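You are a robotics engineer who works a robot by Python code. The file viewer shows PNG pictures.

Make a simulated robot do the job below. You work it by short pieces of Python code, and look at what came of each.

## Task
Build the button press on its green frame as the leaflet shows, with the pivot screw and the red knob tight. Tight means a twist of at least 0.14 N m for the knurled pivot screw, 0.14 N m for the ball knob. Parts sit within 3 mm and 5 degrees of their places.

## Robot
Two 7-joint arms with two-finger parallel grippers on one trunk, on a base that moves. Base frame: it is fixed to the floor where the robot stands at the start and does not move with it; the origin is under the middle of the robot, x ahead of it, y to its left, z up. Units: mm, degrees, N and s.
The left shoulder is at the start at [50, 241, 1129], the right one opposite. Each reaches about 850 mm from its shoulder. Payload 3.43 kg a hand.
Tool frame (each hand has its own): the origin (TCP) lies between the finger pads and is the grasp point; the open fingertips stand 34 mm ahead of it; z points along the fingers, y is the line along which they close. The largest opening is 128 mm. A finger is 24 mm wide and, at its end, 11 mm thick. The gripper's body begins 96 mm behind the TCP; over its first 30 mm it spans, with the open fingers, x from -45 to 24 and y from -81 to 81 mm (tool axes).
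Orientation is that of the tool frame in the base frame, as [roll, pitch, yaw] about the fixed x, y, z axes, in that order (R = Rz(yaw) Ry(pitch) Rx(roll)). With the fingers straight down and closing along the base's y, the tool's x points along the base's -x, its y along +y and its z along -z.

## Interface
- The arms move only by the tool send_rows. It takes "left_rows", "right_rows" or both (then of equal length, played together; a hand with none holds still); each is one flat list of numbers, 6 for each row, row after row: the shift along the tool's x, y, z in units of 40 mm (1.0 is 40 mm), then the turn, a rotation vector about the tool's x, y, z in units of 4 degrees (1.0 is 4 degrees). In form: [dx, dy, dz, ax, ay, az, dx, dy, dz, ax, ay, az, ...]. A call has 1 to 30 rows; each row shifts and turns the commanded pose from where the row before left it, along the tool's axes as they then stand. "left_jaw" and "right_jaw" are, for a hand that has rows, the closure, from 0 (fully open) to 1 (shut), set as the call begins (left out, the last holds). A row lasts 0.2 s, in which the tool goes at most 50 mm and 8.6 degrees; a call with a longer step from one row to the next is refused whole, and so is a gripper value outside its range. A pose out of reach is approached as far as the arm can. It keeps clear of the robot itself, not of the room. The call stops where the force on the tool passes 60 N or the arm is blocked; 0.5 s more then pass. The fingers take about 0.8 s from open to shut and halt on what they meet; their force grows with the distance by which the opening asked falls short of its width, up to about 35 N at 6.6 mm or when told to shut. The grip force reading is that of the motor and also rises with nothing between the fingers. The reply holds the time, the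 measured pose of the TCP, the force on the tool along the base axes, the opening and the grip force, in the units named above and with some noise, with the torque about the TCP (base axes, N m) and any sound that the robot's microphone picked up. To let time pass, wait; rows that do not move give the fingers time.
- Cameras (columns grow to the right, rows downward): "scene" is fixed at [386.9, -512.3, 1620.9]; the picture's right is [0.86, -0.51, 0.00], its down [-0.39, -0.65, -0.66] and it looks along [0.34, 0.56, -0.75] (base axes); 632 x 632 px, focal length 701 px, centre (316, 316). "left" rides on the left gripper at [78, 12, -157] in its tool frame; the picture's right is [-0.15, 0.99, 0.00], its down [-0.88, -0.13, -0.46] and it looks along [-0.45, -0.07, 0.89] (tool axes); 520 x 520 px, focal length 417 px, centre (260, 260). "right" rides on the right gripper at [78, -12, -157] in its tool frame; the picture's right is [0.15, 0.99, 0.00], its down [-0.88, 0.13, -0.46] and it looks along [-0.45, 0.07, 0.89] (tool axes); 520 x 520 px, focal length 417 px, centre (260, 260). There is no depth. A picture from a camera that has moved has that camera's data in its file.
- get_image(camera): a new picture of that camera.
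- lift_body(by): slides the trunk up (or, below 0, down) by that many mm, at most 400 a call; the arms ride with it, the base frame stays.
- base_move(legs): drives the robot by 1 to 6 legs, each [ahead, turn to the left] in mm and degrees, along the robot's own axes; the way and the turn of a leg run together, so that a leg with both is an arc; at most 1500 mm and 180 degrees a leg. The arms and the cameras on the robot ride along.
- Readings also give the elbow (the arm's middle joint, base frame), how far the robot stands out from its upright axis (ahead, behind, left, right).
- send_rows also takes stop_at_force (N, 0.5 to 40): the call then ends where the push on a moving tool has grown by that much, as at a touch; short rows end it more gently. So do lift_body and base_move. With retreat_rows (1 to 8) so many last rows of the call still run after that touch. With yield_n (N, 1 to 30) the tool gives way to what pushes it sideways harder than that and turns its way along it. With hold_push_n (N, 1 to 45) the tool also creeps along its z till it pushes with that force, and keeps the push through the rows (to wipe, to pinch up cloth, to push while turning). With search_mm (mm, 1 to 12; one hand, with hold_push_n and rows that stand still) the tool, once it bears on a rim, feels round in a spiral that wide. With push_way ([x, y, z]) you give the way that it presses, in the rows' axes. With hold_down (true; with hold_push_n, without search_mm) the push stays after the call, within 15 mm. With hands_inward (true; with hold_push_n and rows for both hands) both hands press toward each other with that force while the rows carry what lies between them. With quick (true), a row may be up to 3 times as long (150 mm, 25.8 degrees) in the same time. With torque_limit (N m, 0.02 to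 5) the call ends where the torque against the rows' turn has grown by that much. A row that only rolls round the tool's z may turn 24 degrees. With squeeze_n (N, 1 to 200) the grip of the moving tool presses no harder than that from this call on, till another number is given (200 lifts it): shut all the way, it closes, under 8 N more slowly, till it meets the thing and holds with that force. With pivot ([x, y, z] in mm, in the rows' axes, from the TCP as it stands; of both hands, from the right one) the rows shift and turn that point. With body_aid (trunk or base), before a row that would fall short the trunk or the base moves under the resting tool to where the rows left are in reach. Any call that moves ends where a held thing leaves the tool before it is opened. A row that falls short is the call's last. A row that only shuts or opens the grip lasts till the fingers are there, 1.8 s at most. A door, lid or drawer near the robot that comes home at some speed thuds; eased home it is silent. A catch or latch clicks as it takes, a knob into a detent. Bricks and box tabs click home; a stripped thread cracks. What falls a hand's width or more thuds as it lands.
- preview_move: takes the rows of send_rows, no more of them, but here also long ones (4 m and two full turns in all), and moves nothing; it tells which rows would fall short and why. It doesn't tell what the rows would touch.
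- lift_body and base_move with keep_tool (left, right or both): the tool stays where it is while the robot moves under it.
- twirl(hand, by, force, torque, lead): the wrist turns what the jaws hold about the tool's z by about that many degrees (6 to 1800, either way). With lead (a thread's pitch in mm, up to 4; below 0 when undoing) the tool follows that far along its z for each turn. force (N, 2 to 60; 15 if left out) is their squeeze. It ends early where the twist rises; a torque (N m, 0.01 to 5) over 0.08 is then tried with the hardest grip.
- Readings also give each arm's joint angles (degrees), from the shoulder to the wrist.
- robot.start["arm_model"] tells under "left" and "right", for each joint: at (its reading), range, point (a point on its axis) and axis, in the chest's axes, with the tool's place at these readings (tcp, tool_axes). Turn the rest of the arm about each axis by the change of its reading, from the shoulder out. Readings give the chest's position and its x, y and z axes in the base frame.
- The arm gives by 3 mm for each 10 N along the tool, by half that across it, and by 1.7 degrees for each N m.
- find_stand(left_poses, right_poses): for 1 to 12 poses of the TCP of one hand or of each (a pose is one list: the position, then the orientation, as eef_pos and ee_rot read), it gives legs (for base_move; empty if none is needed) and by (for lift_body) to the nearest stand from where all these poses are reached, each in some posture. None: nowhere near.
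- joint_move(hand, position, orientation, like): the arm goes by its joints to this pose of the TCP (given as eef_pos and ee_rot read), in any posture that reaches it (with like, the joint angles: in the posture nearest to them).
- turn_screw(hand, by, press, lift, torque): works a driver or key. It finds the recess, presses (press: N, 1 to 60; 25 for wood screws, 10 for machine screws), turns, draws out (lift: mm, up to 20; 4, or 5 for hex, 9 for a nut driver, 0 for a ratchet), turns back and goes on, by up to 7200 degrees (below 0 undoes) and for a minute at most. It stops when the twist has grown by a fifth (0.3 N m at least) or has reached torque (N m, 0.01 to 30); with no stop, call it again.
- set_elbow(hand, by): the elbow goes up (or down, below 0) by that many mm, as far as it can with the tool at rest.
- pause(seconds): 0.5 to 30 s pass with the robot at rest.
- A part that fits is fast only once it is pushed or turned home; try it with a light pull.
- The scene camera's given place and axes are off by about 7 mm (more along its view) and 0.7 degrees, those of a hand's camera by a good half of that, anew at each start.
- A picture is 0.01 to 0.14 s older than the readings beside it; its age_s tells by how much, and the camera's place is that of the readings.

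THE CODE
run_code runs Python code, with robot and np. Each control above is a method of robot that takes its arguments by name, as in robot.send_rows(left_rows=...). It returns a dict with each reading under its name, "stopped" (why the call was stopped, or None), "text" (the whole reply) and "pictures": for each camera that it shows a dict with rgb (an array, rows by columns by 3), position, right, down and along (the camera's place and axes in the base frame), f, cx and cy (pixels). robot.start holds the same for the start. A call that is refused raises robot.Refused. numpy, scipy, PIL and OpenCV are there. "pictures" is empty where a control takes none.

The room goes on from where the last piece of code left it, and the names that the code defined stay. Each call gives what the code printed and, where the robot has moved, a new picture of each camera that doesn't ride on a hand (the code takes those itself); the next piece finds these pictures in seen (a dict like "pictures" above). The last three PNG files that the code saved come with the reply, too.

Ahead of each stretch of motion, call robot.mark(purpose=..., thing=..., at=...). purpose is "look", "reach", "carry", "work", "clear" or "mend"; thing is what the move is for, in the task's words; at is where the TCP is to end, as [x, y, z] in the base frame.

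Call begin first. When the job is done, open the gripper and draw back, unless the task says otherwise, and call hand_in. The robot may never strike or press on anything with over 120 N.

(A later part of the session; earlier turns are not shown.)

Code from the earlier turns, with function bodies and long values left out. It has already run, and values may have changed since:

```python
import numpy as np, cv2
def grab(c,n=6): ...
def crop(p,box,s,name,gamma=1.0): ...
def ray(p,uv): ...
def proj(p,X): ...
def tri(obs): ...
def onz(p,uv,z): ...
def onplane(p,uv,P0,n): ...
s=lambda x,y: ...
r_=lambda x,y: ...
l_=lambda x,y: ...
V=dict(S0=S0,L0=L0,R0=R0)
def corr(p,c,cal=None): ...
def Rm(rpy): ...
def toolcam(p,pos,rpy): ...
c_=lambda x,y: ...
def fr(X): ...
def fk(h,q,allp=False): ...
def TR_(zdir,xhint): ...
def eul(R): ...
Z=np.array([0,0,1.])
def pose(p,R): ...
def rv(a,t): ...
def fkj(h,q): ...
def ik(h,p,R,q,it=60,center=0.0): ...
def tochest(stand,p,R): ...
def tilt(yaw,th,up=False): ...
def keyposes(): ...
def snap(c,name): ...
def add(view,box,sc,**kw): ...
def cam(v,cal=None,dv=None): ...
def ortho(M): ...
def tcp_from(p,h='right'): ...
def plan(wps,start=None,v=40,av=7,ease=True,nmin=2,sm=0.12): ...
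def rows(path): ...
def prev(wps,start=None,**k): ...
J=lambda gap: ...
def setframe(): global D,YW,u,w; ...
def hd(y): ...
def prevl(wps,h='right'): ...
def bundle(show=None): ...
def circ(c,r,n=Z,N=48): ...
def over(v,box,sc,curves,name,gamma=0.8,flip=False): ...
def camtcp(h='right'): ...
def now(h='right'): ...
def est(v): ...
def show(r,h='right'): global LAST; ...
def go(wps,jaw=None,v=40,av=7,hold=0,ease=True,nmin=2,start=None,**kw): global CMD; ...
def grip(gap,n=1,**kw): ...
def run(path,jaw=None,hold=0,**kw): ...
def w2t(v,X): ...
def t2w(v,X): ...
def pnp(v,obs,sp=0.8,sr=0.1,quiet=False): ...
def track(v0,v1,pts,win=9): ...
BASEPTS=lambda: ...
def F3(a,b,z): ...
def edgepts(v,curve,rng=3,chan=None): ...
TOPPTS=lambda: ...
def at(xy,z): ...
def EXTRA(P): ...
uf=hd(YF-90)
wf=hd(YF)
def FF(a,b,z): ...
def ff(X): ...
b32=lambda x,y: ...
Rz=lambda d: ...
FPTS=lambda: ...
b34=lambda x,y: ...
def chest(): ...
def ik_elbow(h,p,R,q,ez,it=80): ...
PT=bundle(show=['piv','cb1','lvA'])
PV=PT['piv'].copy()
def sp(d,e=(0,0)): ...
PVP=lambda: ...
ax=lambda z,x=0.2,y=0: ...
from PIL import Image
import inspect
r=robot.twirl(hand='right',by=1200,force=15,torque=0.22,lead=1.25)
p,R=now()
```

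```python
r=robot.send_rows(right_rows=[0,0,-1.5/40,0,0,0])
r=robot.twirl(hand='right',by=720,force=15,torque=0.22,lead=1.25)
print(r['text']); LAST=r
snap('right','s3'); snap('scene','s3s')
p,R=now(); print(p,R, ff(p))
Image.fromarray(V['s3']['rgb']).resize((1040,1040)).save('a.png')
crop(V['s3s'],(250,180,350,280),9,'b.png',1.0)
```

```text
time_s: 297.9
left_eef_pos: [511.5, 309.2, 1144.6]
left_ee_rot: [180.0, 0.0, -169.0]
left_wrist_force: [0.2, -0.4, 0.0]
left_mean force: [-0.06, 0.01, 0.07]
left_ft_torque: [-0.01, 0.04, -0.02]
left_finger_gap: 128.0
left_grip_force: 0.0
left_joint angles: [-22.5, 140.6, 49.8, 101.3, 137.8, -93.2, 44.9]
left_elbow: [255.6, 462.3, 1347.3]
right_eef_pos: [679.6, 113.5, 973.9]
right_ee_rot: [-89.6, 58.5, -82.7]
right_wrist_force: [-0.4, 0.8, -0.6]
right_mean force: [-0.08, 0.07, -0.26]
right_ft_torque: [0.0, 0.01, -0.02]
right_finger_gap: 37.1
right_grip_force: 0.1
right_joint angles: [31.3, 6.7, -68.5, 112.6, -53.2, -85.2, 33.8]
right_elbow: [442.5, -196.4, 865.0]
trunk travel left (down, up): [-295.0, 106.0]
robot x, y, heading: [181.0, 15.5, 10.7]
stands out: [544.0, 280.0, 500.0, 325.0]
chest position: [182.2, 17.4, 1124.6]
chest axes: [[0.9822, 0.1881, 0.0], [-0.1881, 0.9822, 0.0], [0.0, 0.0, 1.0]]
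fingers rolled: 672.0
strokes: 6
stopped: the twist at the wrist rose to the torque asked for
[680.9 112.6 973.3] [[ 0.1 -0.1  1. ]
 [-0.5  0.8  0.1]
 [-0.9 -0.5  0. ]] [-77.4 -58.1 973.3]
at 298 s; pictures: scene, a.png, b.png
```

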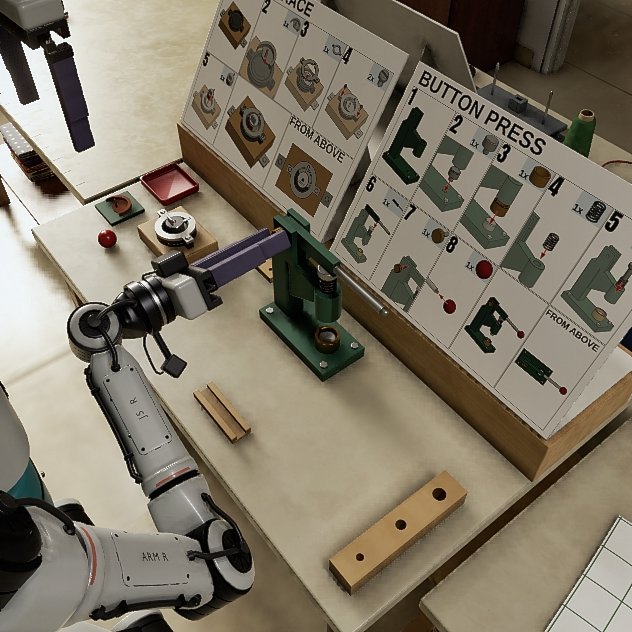

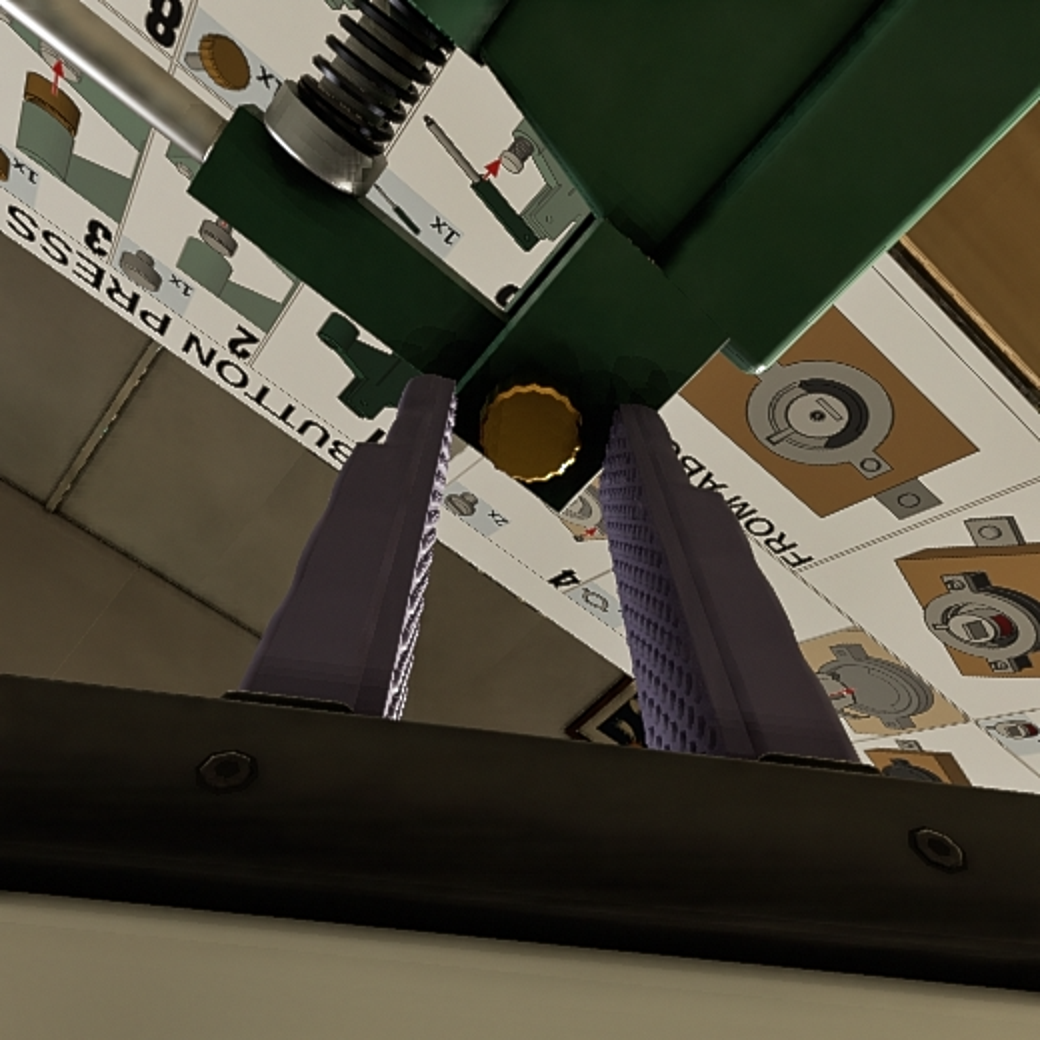

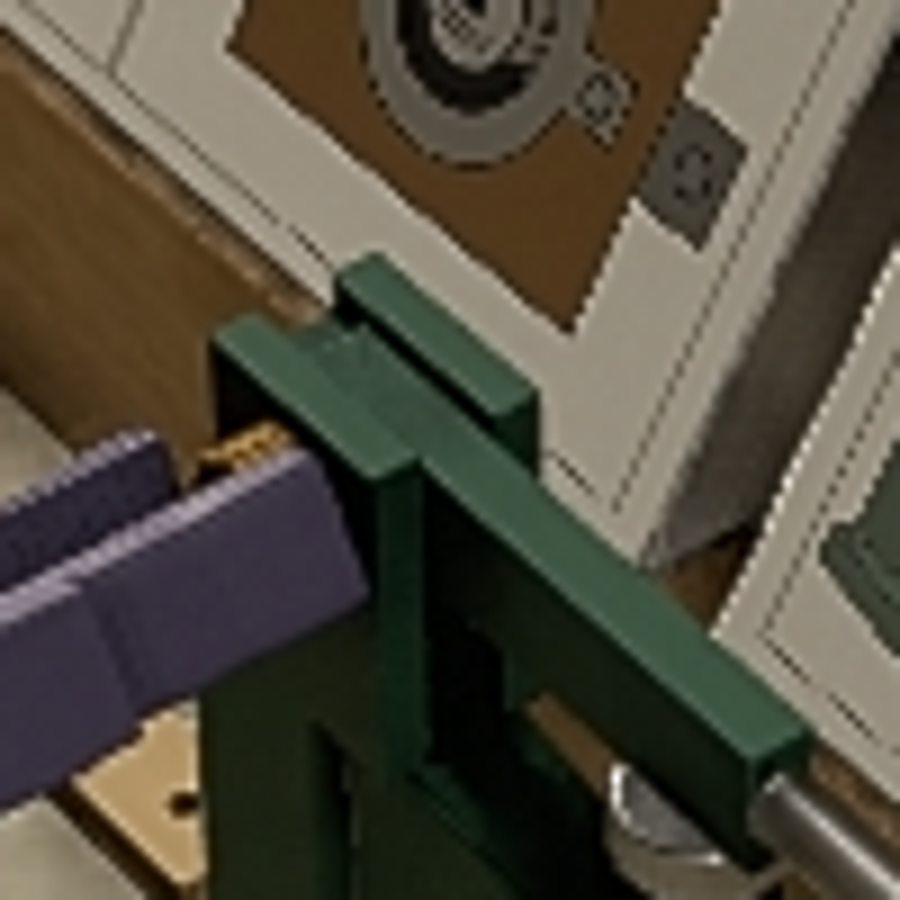

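```python
def headc(g,e=(0,0)):
    c=PV+uf*e[0]+Z*e[1]
    return [circ(c-wf*g,12,wf),circ(c-wf*(g+11),11,wf)]
cheek=np.array([FF(-100,-15.6,926),FF(-100,-15.6,987.8),FF(-59,-15.6,987.8),FF(-59,-15.6,926)])
def seg(P,n=20):
    return np.concatenate([np.linspace(P[i],P[i+1],n) for i in range(len(P)-1)])
over('s2s',(262,210,312,260),18,headc(0)+[seg(cheek)],'a.png',gamma=0.7)
over('s3',(190,140,350,300),6,headc(0)+[seg(cheek)],'b.png',gamma=0.5)
over('s2',(190,140,350,300),6,headc(0)+[seg(cheek)],'c.png',gamma=0.5)
```

```text
at 298 s; pictures: a.png, b.png, c.png
```

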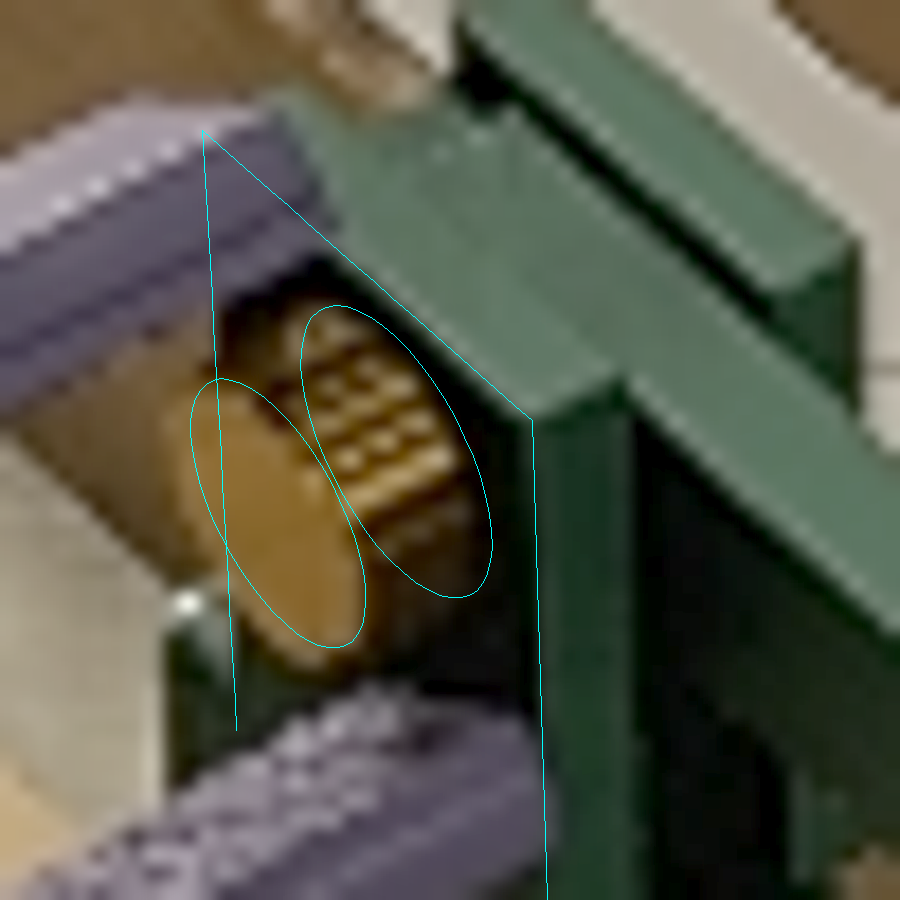

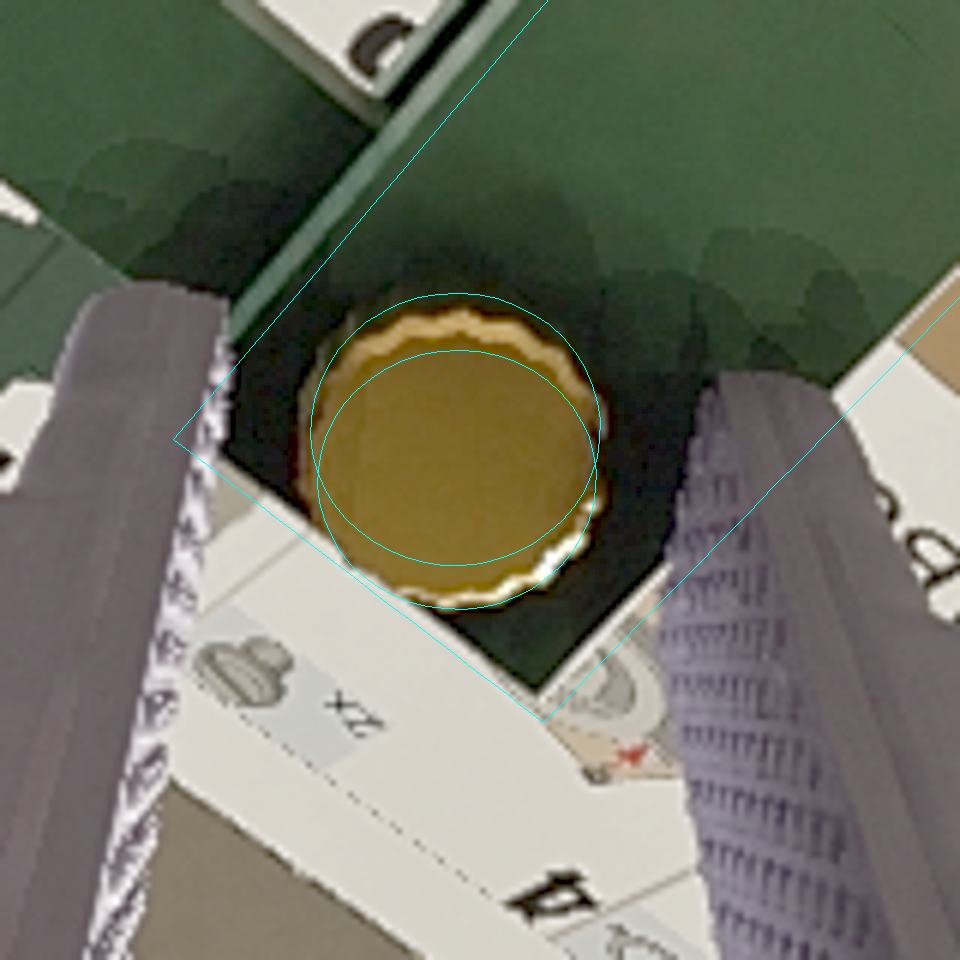

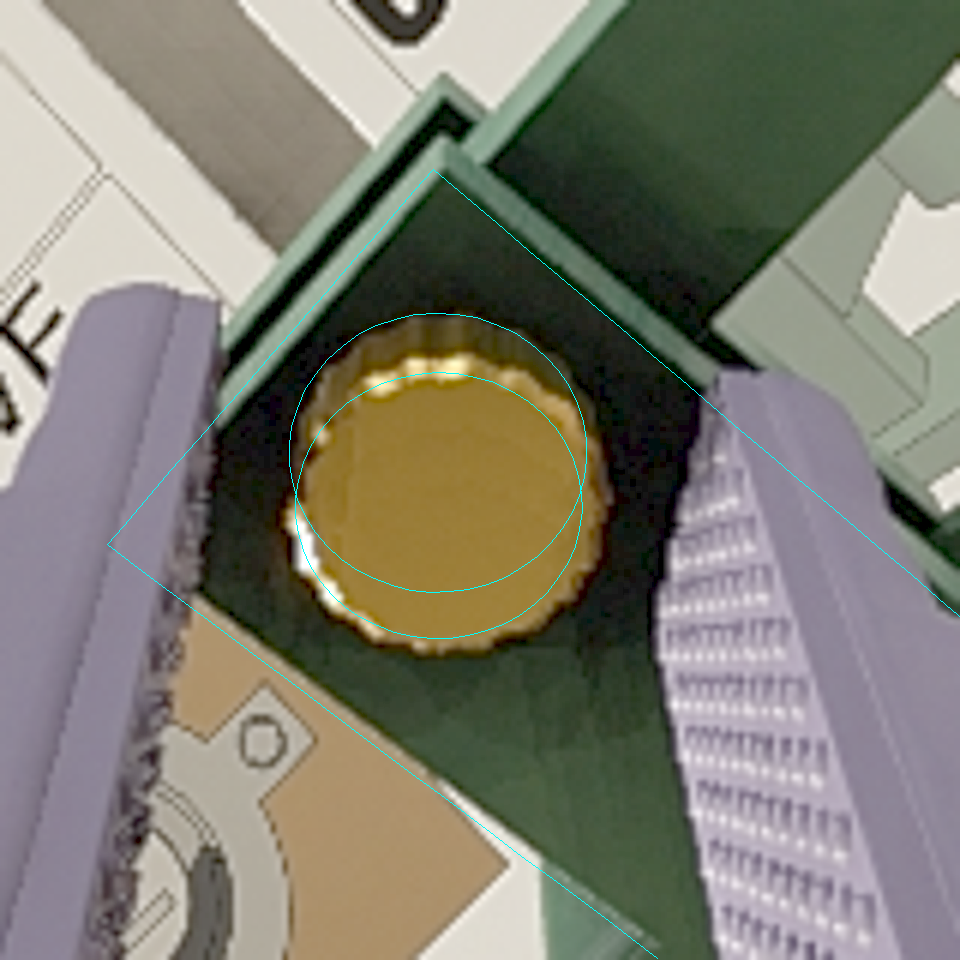

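```python
snap('left','kL')
over('s3s',(262,210,312,260),18,headc(0)+[seg(cheek)],'a.png',gamma=0.7)
Image.fromarray(V['kL']['rgb']).resize((1040,1040)).save('b.png')
crop(V['s3s'],(80,170,200,290),8,'c.png',0.8)
print(PT['knob'], proj(cam('kL'),PT['knob']), proj(cam('s3s'),PT['knob']))
```

```text
[552.4 442.9 791.2] [370.7 161.8] [107.3 238.7]
at 298 s; pictures: a.png, b.png, c.png
```

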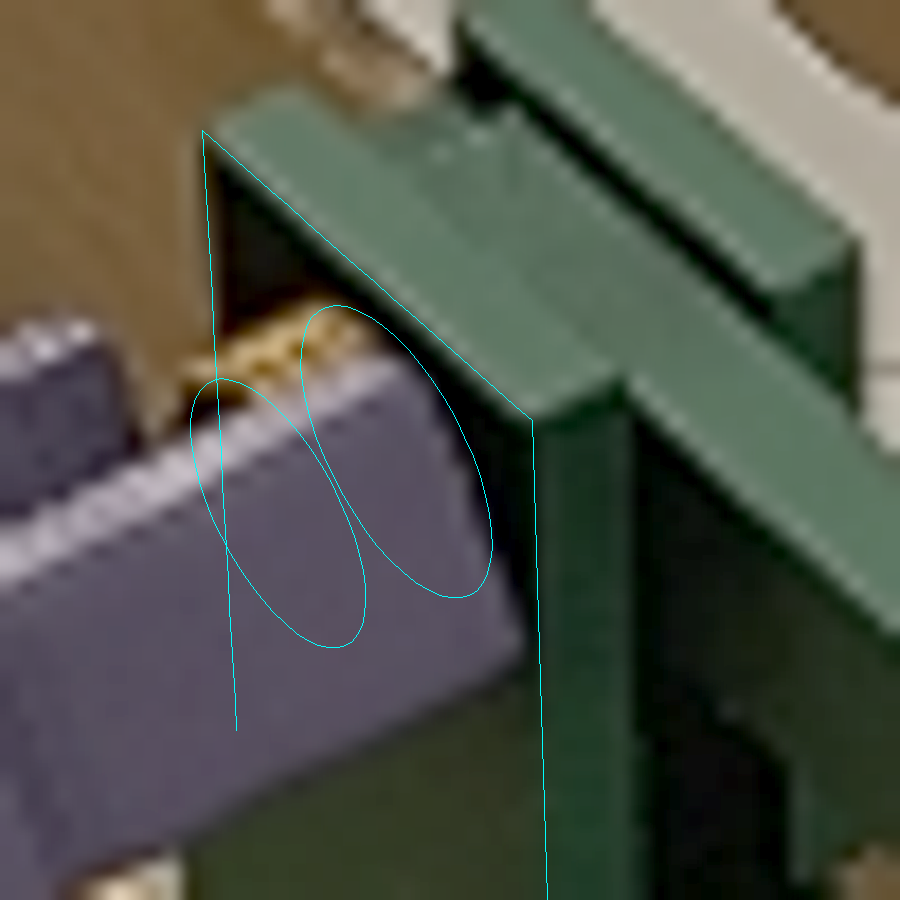

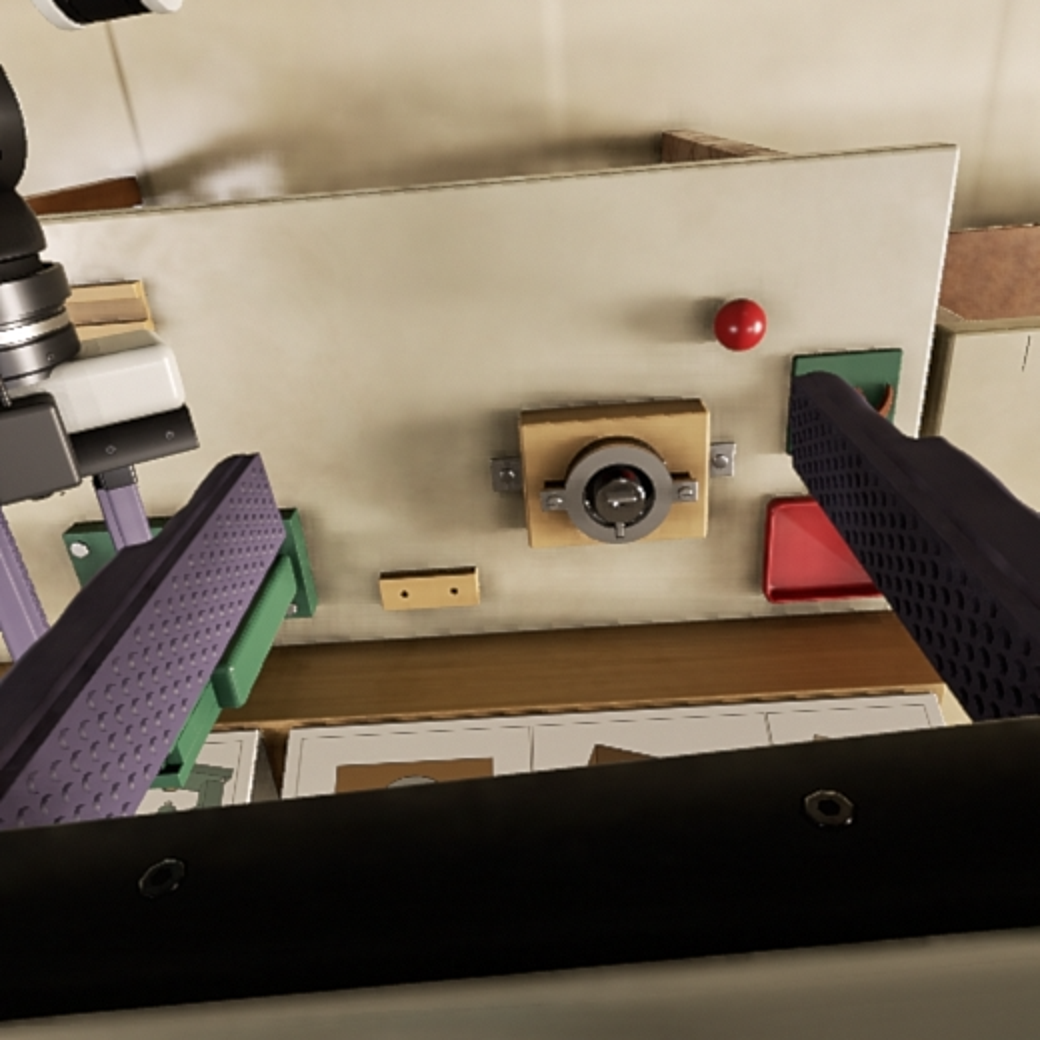

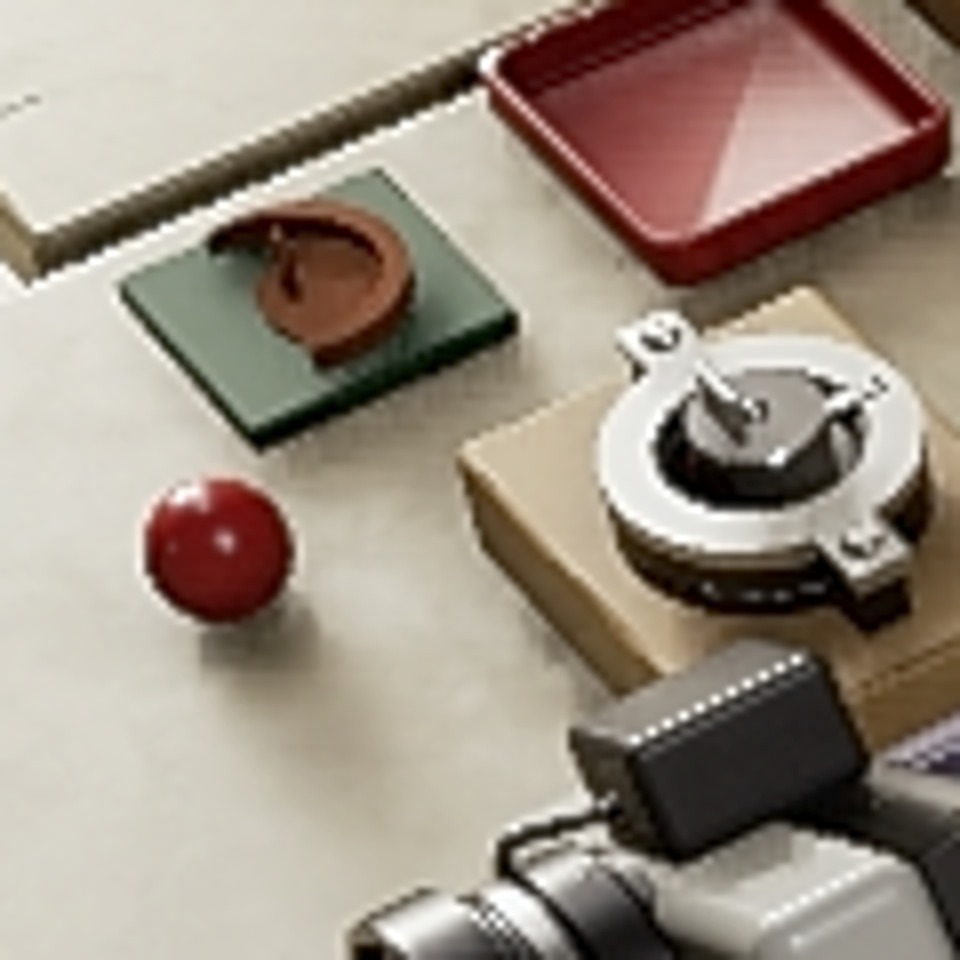

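```python
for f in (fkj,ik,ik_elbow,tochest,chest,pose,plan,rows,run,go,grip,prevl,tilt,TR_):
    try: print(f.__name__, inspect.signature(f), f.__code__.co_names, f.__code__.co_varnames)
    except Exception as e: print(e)
am=robot.start['arm_model']['right']
print(am if len(str(am))<3000 else str(am)[:3000])
def toolcurves(v):
    p,R=est(v); out=[]
    for rad in (100,115,130):
        out.append(circ(p+R[:,2]*-165,rad,R[:,2],N=96))
    return out
over('s1s',(40,200,260,420),4,toolcurves('s1'),'a.png')
over('s3s',(40,200,260,420),4,toolcurves('s3'),'b.png')
```

```text
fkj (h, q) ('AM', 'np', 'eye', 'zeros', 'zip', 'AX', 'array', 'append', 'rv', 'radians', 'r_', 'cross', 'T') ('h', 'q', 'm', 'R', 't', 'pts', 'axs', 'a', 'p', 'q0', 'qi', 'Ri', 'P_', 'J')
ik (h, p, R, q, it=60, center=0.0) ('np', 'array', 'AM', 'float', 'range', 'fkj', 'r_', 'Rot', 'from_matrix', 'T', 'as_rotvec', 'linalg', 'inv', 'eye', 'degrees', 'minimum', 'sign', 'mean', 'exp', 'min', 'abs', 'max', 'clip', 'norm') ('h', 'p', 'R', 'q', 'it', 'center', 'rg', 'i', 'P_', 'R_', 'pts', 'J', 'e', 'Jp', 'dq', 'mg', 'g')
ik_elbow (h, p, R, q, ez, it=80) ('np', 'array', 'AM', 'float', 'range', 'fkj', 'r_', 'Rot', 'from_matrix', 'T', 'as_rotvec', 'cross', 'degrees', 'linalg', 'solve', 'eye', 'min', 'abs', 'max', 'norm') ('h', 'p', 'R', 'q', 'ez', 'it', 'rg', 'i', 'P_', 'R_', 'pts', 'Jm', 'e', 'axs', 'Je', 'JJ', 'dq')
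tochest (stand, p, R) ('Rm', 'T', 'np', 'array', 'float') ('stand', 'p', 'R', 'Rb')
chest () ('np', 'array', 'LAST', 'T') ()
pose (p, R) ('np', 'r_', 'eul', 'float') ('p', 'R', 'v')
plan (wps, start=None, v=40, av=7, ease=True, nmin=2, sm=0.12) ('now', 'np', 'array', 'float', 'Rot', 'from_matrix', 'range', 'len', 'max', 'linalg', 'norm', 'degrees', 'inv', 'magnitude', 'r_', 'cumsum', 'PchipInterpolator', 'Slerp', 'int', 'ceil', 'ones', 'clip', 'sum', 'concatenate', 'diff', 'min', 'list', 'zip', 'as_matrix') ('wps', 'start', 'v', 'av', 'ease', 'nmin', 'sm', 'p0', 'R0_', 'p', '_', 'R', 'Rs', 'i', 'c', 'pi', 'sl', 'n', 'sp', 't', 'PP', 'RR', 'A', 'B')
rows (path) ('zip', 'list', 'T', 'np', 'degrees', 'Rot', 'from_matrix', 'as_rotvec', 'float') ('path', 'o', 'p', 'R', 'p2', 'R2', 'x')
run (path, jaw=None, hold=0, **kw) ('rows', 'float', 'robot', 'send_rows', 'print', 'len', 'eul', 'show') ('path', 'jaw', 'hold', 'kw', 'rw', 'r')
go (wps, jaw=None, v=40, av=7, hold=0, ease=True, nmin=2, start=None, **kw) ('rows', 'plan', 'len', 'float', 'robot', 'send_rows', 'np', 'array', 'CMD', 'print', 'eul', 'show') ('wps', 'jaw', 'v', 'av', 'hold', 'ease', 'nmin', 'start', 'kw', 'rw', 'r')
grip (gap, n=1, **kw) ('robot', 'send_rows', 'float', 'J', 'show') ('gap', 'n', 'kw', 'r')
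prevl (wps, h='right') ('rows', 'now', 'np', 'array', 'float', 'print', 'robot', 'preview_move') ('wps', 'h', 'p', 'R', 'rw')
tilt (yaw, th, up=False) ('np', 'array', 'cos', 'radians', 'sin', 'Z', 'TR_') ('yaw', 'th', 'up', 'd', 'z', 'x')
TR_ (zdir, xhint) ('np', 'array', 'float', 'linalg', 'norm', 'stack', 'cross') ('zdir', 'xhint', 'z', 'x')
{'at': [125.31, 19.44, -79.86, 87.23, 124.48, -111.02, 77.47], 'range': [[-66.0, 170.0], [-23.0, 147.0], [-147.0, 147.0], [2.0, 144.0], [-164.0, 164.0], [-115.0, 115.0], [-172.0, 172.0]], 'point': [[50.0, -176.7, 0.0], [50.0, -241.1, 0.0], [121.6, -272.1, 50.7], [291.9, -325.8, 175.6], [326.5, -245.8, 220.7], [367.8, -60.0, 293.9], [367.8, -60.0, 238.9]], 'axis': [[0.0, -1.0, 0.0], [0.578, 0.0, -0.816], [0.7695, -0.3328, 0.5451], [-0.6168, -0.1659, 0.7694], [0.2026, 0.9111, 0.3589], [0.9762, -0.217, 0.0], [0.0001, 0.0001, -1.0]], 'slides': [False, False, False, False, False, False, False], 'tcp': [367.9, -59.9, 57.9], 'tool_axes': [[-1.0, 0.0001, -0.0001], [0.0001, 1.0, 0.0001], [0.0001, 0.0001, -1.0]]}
at 298 s; pictures: a.png, b.png
```

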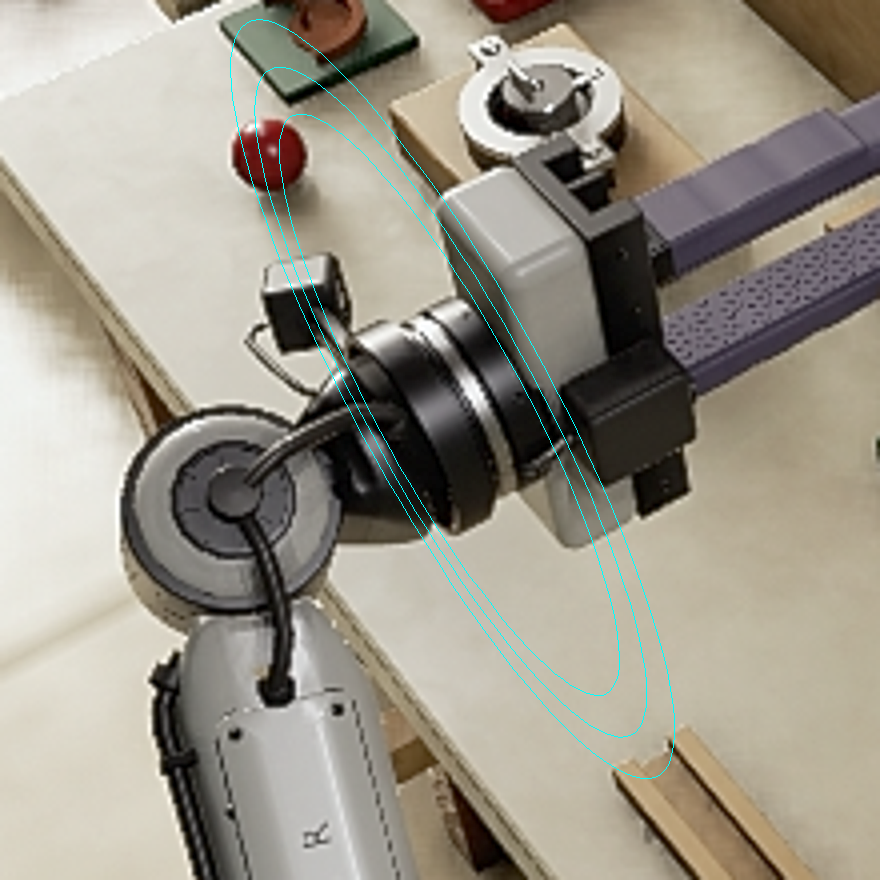

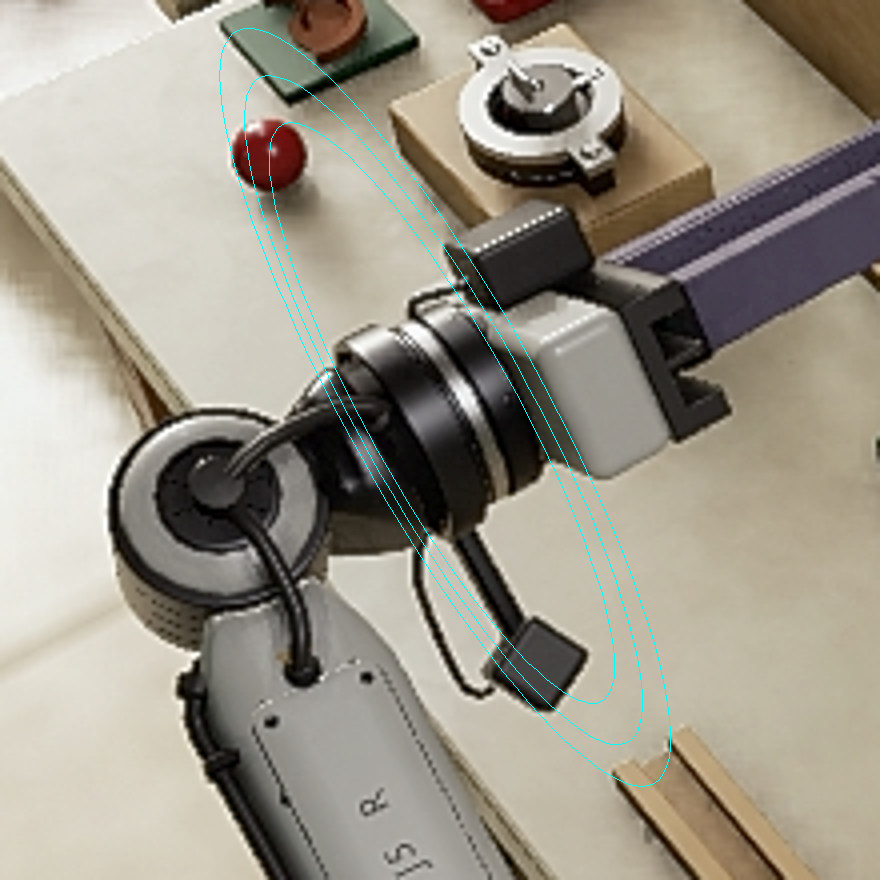

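```python
print(LAST['right_joint angles'] if 'right_joint angles' in LAST else LAST.keys())
qnow=np.array(LAST['right_joint angles'])
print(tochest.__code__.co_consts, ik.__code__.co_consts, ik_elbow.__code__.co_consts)
p,R=now()
st=(182,17,10.8,1125)
try:
    pc,Rc=tochest(st,p,R); print(pc)
    print(ik('right',pc,Rc,qnow))
    o=fkj('right',qnow); print(o[0], o[2])
except Exception as e:
    import traceback; traceback.print_exc()
```

```text
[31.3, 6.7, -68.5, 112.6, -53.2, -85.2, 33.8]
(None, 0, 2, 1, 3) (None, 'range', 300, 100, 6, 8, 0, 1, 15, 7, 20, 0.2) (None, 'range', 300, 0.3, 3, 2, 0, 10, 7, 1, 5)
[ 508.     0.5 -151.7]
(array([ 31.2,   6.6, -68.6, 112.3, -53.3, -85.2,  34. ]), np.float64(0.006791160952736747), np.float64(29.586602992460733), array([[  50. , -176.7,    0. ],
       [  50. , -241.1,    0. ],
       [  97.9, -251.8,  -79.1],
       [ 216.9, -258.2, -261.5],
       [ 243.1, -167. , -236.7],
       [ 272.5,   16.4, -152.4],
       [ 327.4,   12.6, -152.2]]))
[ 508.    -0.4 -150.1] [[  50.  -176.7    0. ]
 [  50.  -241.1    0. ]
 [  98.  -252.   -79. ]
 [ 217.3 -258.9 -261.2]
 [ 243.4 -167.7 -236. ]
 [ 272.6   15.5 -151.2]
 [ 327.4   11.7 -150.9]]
at 298 s; pictures: none, as the robot has not moved
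```

```python
RG=np.array(am['range'])
def marg(q): return np.minimum(q-RG[:,0],RG[:,1]-q)
KN=np.array([552.4,442.9,794.])
def toworld(st,X): return np.array([st[0],st[1],st[3]])+Rm([0,0,st[2]])@X
def scan(st,p,R,seeds,ezs=range(860,1300,40)):
    pc,Rc=tochest(st,p,R); out=[]
    for ez in ezs:
        best=None
        for s in seeds:
            o=ik_elbow('right',pc,Rc,np.array(s,float),ez-st[3])
            q=o[0]
            if o[1]<1.0:
                m=marg(q)[:6].min()
                if best is None or m>best[0]: best=(m,q)
        if best is not None: out.append((ez,best[0],best[1]))
    return out
Rk=lambda roll=0: TR_(-uf,-Z)@Rm([0,0,roll])
Pk=FF(147,0,972.3)
seeds=[qnow,[65,11,-98,111,-26,-106,-29],[90,10,-60,60,60,-80,0],[80,20,-40,60,0,-60,0]]
np.set_printoptions(precision=1,suppress=True,linewidth=160)
for h in (40,50,60):
    st=(182,17,h,1125)
    print('heading',h)
    for nm,p_,R_ in (('pick',KN+Z*24,tilt(h,90)),('screw',Pk,Rk())):
        o=scan(st,p_,R_,seeds)
        print(' ',nm)
        for ez,m,q in o:
            el=toworld(st,fkj('right',q)[2][3])
            print('    ',ez,round(m),q,el)
```

```text
heading 40
  pick
     1060 -8 [ 71.5 -31.5 -10.8  18.2   0.9 -92.5  33.1] [ 464.7  154.9 1060.5]
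     1100 -2 [  86.7  -25.1 -116.9   17.5  113.6  -79.6   41.2] [ 488.9  152.5 1100. ]
  screw
     900 15 [  -6.2   40.8   48.7   81.1  125.5 -100.4  -72.6] [ 504.1 -306.7  900. ]
     940 24 [-19.   49.6  42.6  81.1 139.5 -90.8 -81.4] [ 495.9 -354.1  940. ]
     980 13 [-29.7  57.   39.4  81.1 151.3 -85.1 -89.7] [ 497.1 -381.8  980. ]
     1020 1 [-40.9  63.9  38.6  81.1 162.6 -81.5 -98.1] [ 503.8 -398.2 1020. ]
     1060 -10 [ -54.9   70.4   41.4   81.1  174.   -79.8 -106.7] [ 515.  -405.4 1060. ]
     1100 -11 [-76.9  76.4  52.2  81.1   5.7  79.8  64.3] [ 530.4 -403.6 1100. ]
     1140 -34 [  59.6   99.8  -96.4   81.1  198.3  -81.8 -125.3] [ 550.8 -391.5 1140. ]
     1180 -49 [   2.7  103.1  -54.1   81.1  212.6  -86.7 -135.8] [ 578.7 -363.9 1180. ]
     1220 12 [-42.5 119.8 -38.8  81.1  58.1 103.3  28. ] [ 635.1 -276.9 1220. ]
heading 50
  pick
     980 7 [  57.4  -15.   -25.    50.8   14.  -107.9   30.3] [498.5 156.4 980. ]
     1020 16 [ 68.2  -3.  -58.6  50.8  52.4 -98.8  44.5] [ 560.2  144.1 1020. ]
     1060 24 [ 77.2   0.5 -79.3  50.8  73.5 -89.9  49.1] [ 580.9  143.5 1060. ]
     1100 24 [ 85.9   0.7 -98.2  50.8  92.1 -81.   50.2] [ 585.4  147.5 1100. ]
     1140 21 [  94.5   -2.1 -117.6   50.8  111.9  -71.9   48.2] [ 575.3  155.6 1140. ]
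     1180 5 [ 103.4   -9.4 -141.6   50.8  139.6  -62.3   40.7] [ 543.1  170.  1180. ]
  screw
     900 10 [ -19.5   37.1   67.7   82.2  127.9 -104.5  -72.3] [ 507.3 -284.4  900. ]
     940 20 [-34.1  42.4  62.4  82.2 140.6 -95.4 -81.4] [ 495.5 -329.8  940. ]
     980 13 [-46.1  47.1  59.4  82.2 151.5 -89.8 -89.7] [ 494.5 -357.3  980. ]
     1020 2 [-57.6  51.7  57.8  82.2 161.9 -86.2 -98. ] [ 499.8 -374.1 1020. ]
     1060 -8 [ -69.7   56.2   57.6   82.2  172.3  -84.3 -106.5] [ 510.3 -382.3 1060. ]
     1100 -18 [-83.7  60.7  59.5  82.2   3.2  83.9  64.6] [ 525.9 -382.1 1100. ]
     1140 -31 [  78.2  114.8 -115.4   82.2  194.8  -85.4 -124.9] [ 547.3 -372.2 1140. ]
     1180 -44 [  51.   111.  -103.5   82.2  208.2  -89.6 -135.6] [ 577.3 -348.  1180. ]
     1220 -66 [  -5.6  111.5  -74.    82.2  229.7 -102.6 -151.6] [ 634.6 -278.3 1220. ]
heading 60
  pick
     940 -1 [  49.9   -2.8  -22.5   68.7   17.1 -115.9   24.6] [520.3 166.4 940. ]
     980 8 [  59.4   10.6  -48.1   68.7   47.3 -106.8   40. ] [588.3 153.6 980. ]
     1020 17 [ 68.2  16.2 -65.4  68.7  63.7 -98.2  46.1] [ 617.7  151.3 1020. ]
     1060 25 [ 76.9  18.7 -81.1  68.7  76.8 -89.7  49.1] [ 632.2  153.  1060. ]
     1100 34 [ 85.6  18.9 -96.4  68.7  89.  -81.2  50.2] [ 635.9  157.6 1100. ]
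     1140 35 [  94.3   16.8 -111.7   68.7  101.7  -72.5   49.3] [ 629.2  165.1 1140. ]
     1180 19 [ 102.6   12.2 -127.9   68.7  116.8  -63.4   45.9] [ 610.   175.9 1180. ]
     1220 0 [ 110.9    3.2 -147.4   68.7  139.7  -53.5   36.8] [ 569.2  192.7 1220. ]
  screw
     900 4 [ -27.2   32.1   85.4   79.9  128.  -111.4  -71.5] [ 516.  -249.6  900. ]
     940 13 [ -42.3   33.9   77.9   79.9  140.7 -101.9  -81.2] [ 498.3 -295.8  940. ]
     980 12 [-53.9  36.4  72.5  79.9 151.2 -96.2 -89.7] [ 494.1 -323.6  980. ]
     1020 2 [-64.4  39.4  68.2  79.9 161.2 -92.6 -98. ] [ 497.5 -341.  1020. ]
     1060 -9 [ -74.7   42.8   64.5   79.9  171.1  -90.5 -106.5] [ 507.1 -350.  1060. ]
     1100 -17 [  94.4  133.3 -118.4   79.9  181.5  -89.9 -115.3] [ 522.5 -350.9 1100. ]
     1140 -29 [  82.   128.6 -120.5   79.9  192.7  -91.1 -124.9] [ 544.9 -342.4 1140. ]
     1180 -42 [  65.2  122.8 -120.9   79.9  205.8  -95.  -136. ] [ 577.8 -319.6 1180. ]
     1220 -67 [  15.6  112.  -106.7   79.9  231.3 -110.8 -156.1] [ 654.9 -235.3 1218.5]
at 298 s; pictures: none, as the robot has not moved
```

```python
p,R=now()
R1=tilt(38,90)
from scipy.spatial.transform import Rotation as Rot, Slerp
def mid(Ra,Rb,t): return Slerp([0,1],Rot.from_matrix([Ra,Rb]))(t).as_matrix()
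W=[(p-wf*22,mid(R,R1,0.03)),(np.array([635,100,980.]),mid(R,R1,0.45)),(np.array([625,90,975.]),R1)]
path=plan(W,v=35,av=7)
print(len(path))
print(robot.preview_move(right_rows=rows(path))['text'])
print(robot.find_stand(right_poses=[pose(KN+Z*24,tilt(80,90)),pose(Pk,Rk()),pose(Pk,Rk(180))]))
```

```text
15
every row is in reach
{'stopped': None, 'text': 'legs: [[0.0, 45.0], [106.1, 0.0], [0.0, -15.0]]\nby: 0.0', 'legs': [[0.0, 45.0], [106.1, 0.0], [0.0, -15.0]], 'by': 0.0, 'pictures': {}}
at 298 s; pictures: scene
```

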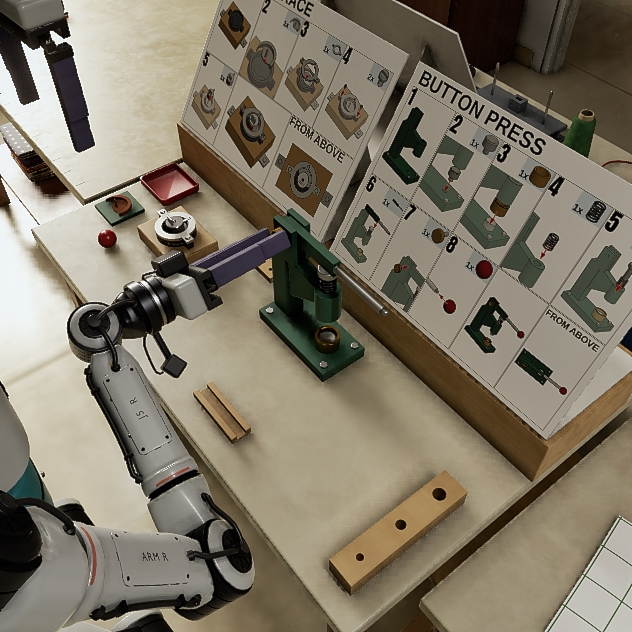

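```python
c0=np.array([181.,15.5,0])
def back(pR,dh):
    Q=Rm([0,0,-dh]); return (c0+Q@(pR[0]-c0),Q@pR[1])
for dh in (40,44,48):
    Rp=tilt(38+dh,90)
    later=[(KN+Z*110,Rp),(KN+Z*24,Rp),(KN+Z*90,Rp),(np.array([600,200,930.]),mid(Rp,Rk(),0.3)),(np.array([660,-50,960.]),mid(Rp,Rk(),0.7)),(FF(200,0,972.3),Rk()),(Pk,Rk()),(Pk,Rk(-30)),(Pk,Rk(60)),(Pk,Rk(150)),(Pk,Rk(230))]
    print(dh)
    prevl(W+[back(w,dh) for w in later])
```

```text
40
every row is in reach
44
every row is in reach
48
right hand would fall short: row 8, 9 (row 8: joint 4 at its end (1 is at the shoulder); short by 213.0 mm and 30.0 degrees; another posture of the arm reaches the last pose; with body_aid the robot looks for a place from which the rows are in reach)
at 298 s; pictures: scene
```

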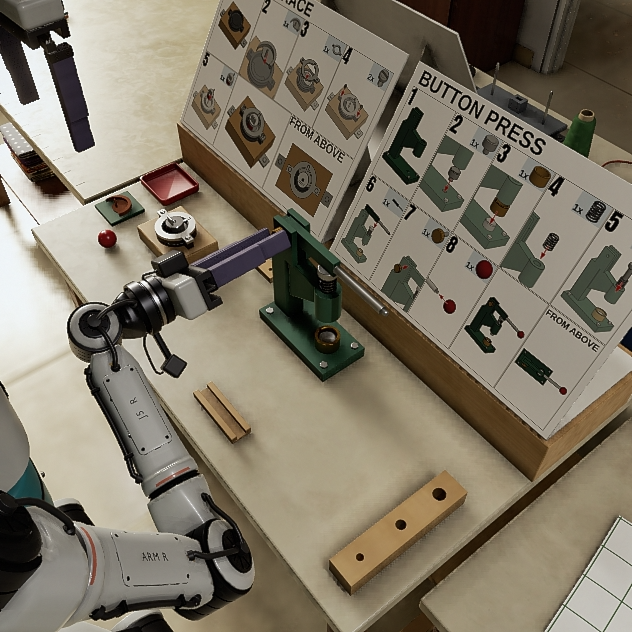

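```python
robot.mark(purpose='clear',thing='knurled pivot screw',at=[625,90,975])
r=run(path,jaw=J(52))
print(r['stopped'], r['right_joint angles'], r['right_elbow'], r['right_eef_pos'])
assert r['stopped'] is None
robot.mark(purpose='reach',thing='red ball knob',at=[468,364,975])
r=robot.base_move(legs=[[0,41]]); LAST=r
print(r['text'])
snap('right','k0'); snap('scene','k0s'); snap('left','k0L')
Image.fromarray(V['k0']['rgb']).resize((1040,1040)).save('a.png')
over('k0s',(262,210,312,260),18,headc(0)+[seg(cheek)],'b.png',gamma=0.7)
```

```text
14 rows, aim [625.  90. 975.] [-180.    0. -142.]
t 302.7 stop None | cam [625.5  88.9 975.7] [ 179.7   -0.3 -142. ] | read [623.3  89.2 975.1] [ 179.7   -0.1 -141.8] 
  F [0.  0.1 0.8] T [0.01, 0.04, 0.01] gap 51.9 grip 0.1 q [ 99.4  13.7 -86.3  87.5  99.2 -96.2  47.4] elbow [ 582.4 -205.1 1174.9] chest [ 181.3   18.4 1124.7]
  > right joints allow a turn about the tool's z of: [150.0, -220.0]
None [99.4, 13.7, -86.3, 87.5, 99.2, -96.2, 47.4] [582.4, -205.1, 1174.9] [623.3, 89.2, 975.1]
time_s: 305.1
left_eef_pos: [240.0, 453.7, 1145.6]
left_ee_rot: [-180.0, 0.1, -128.2]
left_wrist_force: [-0.1, 0.5, -0.7]
left_ft_torque: [0.01, 0.0, 0.03]
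left_finger_gap: 128.0
left_grip_force: 0.0
left_joint angles: [-22.6, 140.6, 49.9, 101.4, 137.8, -93.1, 45.0]
left_elbow: [-53.8, 405.2, 1351.9]
right_eef_pos: [470.2, 364.4, 976.4]
right_ee_rot: [179.9, -0.1, -101.2]
right_wrist_force: [0.6, -0.1, -0.1]
right_ft_torque: [-0.01, 0.0, 0.0]
right_finger_gap: 51.9
right_grip_force: 0.1
right_joint angles: [99.4, 13.5, -86.3, 87.4, 99.0, -96.2, 47.5]
right_elbow: [631.8, 110.6, 1175.0]
trunk travel left (down, up): [-296.0, 105.0]
robot x, y, heading: [183.1, 18.8, 51.8]
stands out: [501.0, 280.0, 500.0, 352.0]
chest position: [181.6, 18.3, 1124.7]
chest axes: [[0.6194, 0.785, -0.0001], [-0.785, 0.6194, 0.0004], [0.0003, -0.0002, 1.0]]
at 305 s; pictures: scene, a.png, b.png
```

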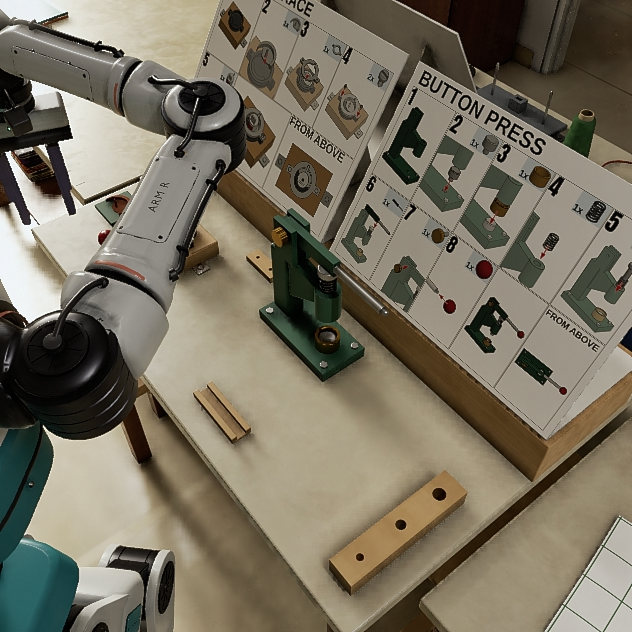

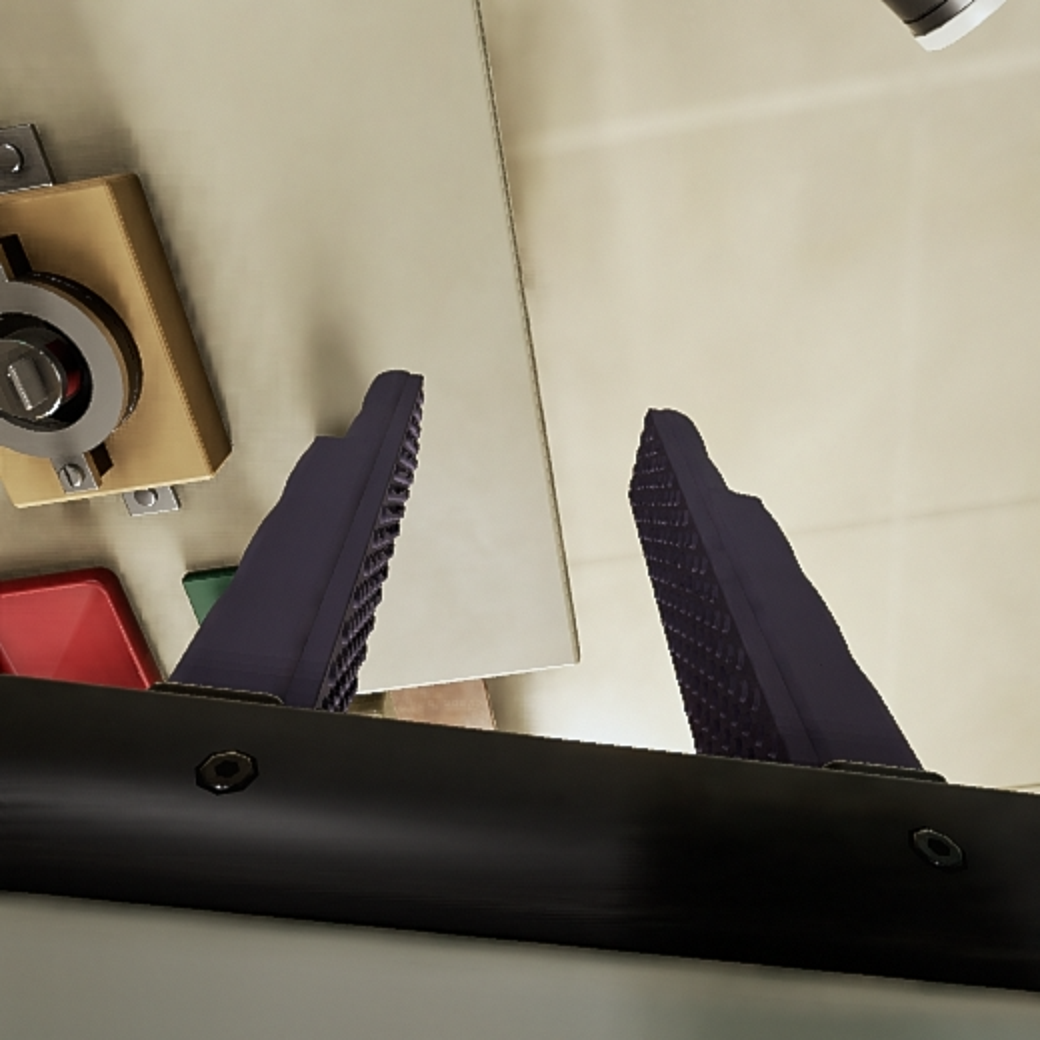

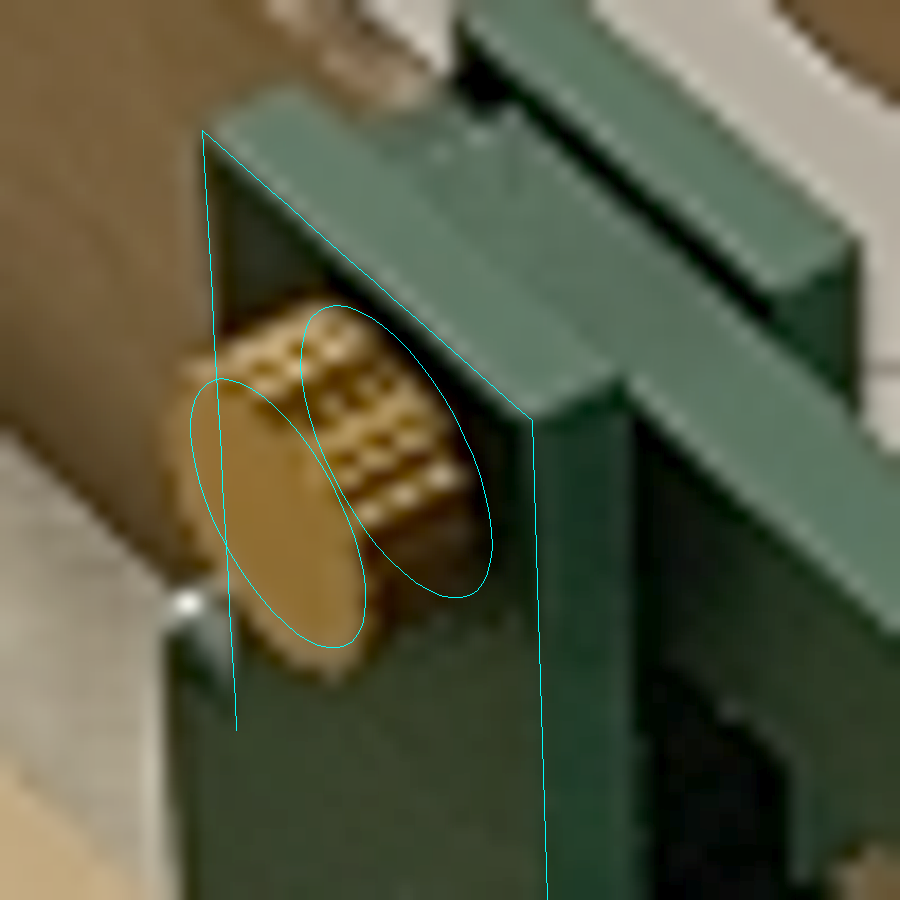

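```python
import cv2
def tile(names,box,sc,gamma=0.7):
    ims=[]
    for n in names:
        a=V[n]['rgb'][box[1]:box[3],box[0]:box[2]].astype(float)/255
        a=cv2.resize((a**gamma*255).astype(np.uint8),None,fx=sc,fy=sc,interpolation=cv2.INTER_CUBIC)
        for k in range(0,a.shape[1],5*sc): a[::6,k]=(0,255,255)
        for k in range(0,a.shape[0],5*sc): a[k,::6]=(0,255,255)
        ims.append(a)
    return ims
ims=tile(['s0s','s1s','s2s','k0s'],(265,222,295,252),17)
Image.fromarray(np.vstack([np.hstack(ims[:2]),np.hstack(ims[2:])])).save('a.png')
ims=tile(['s0','s1','s2','s3'],(230,180,300,255),7)
Image.fromarray(np.vstack([np.hstack(ims[:2]),np.hstack(ims[2:])])).save('b.png')
for g in (0,2,4,6): print(g,proj(cam('k0s'),PV-wf*(11+g)))
```

```text
0 [277.4 238.6]
2 [276.2 239.2]
4 [275.  239.8]
6 [273.8 240.4]
at 305 s; pictures: a.png, b.png
```

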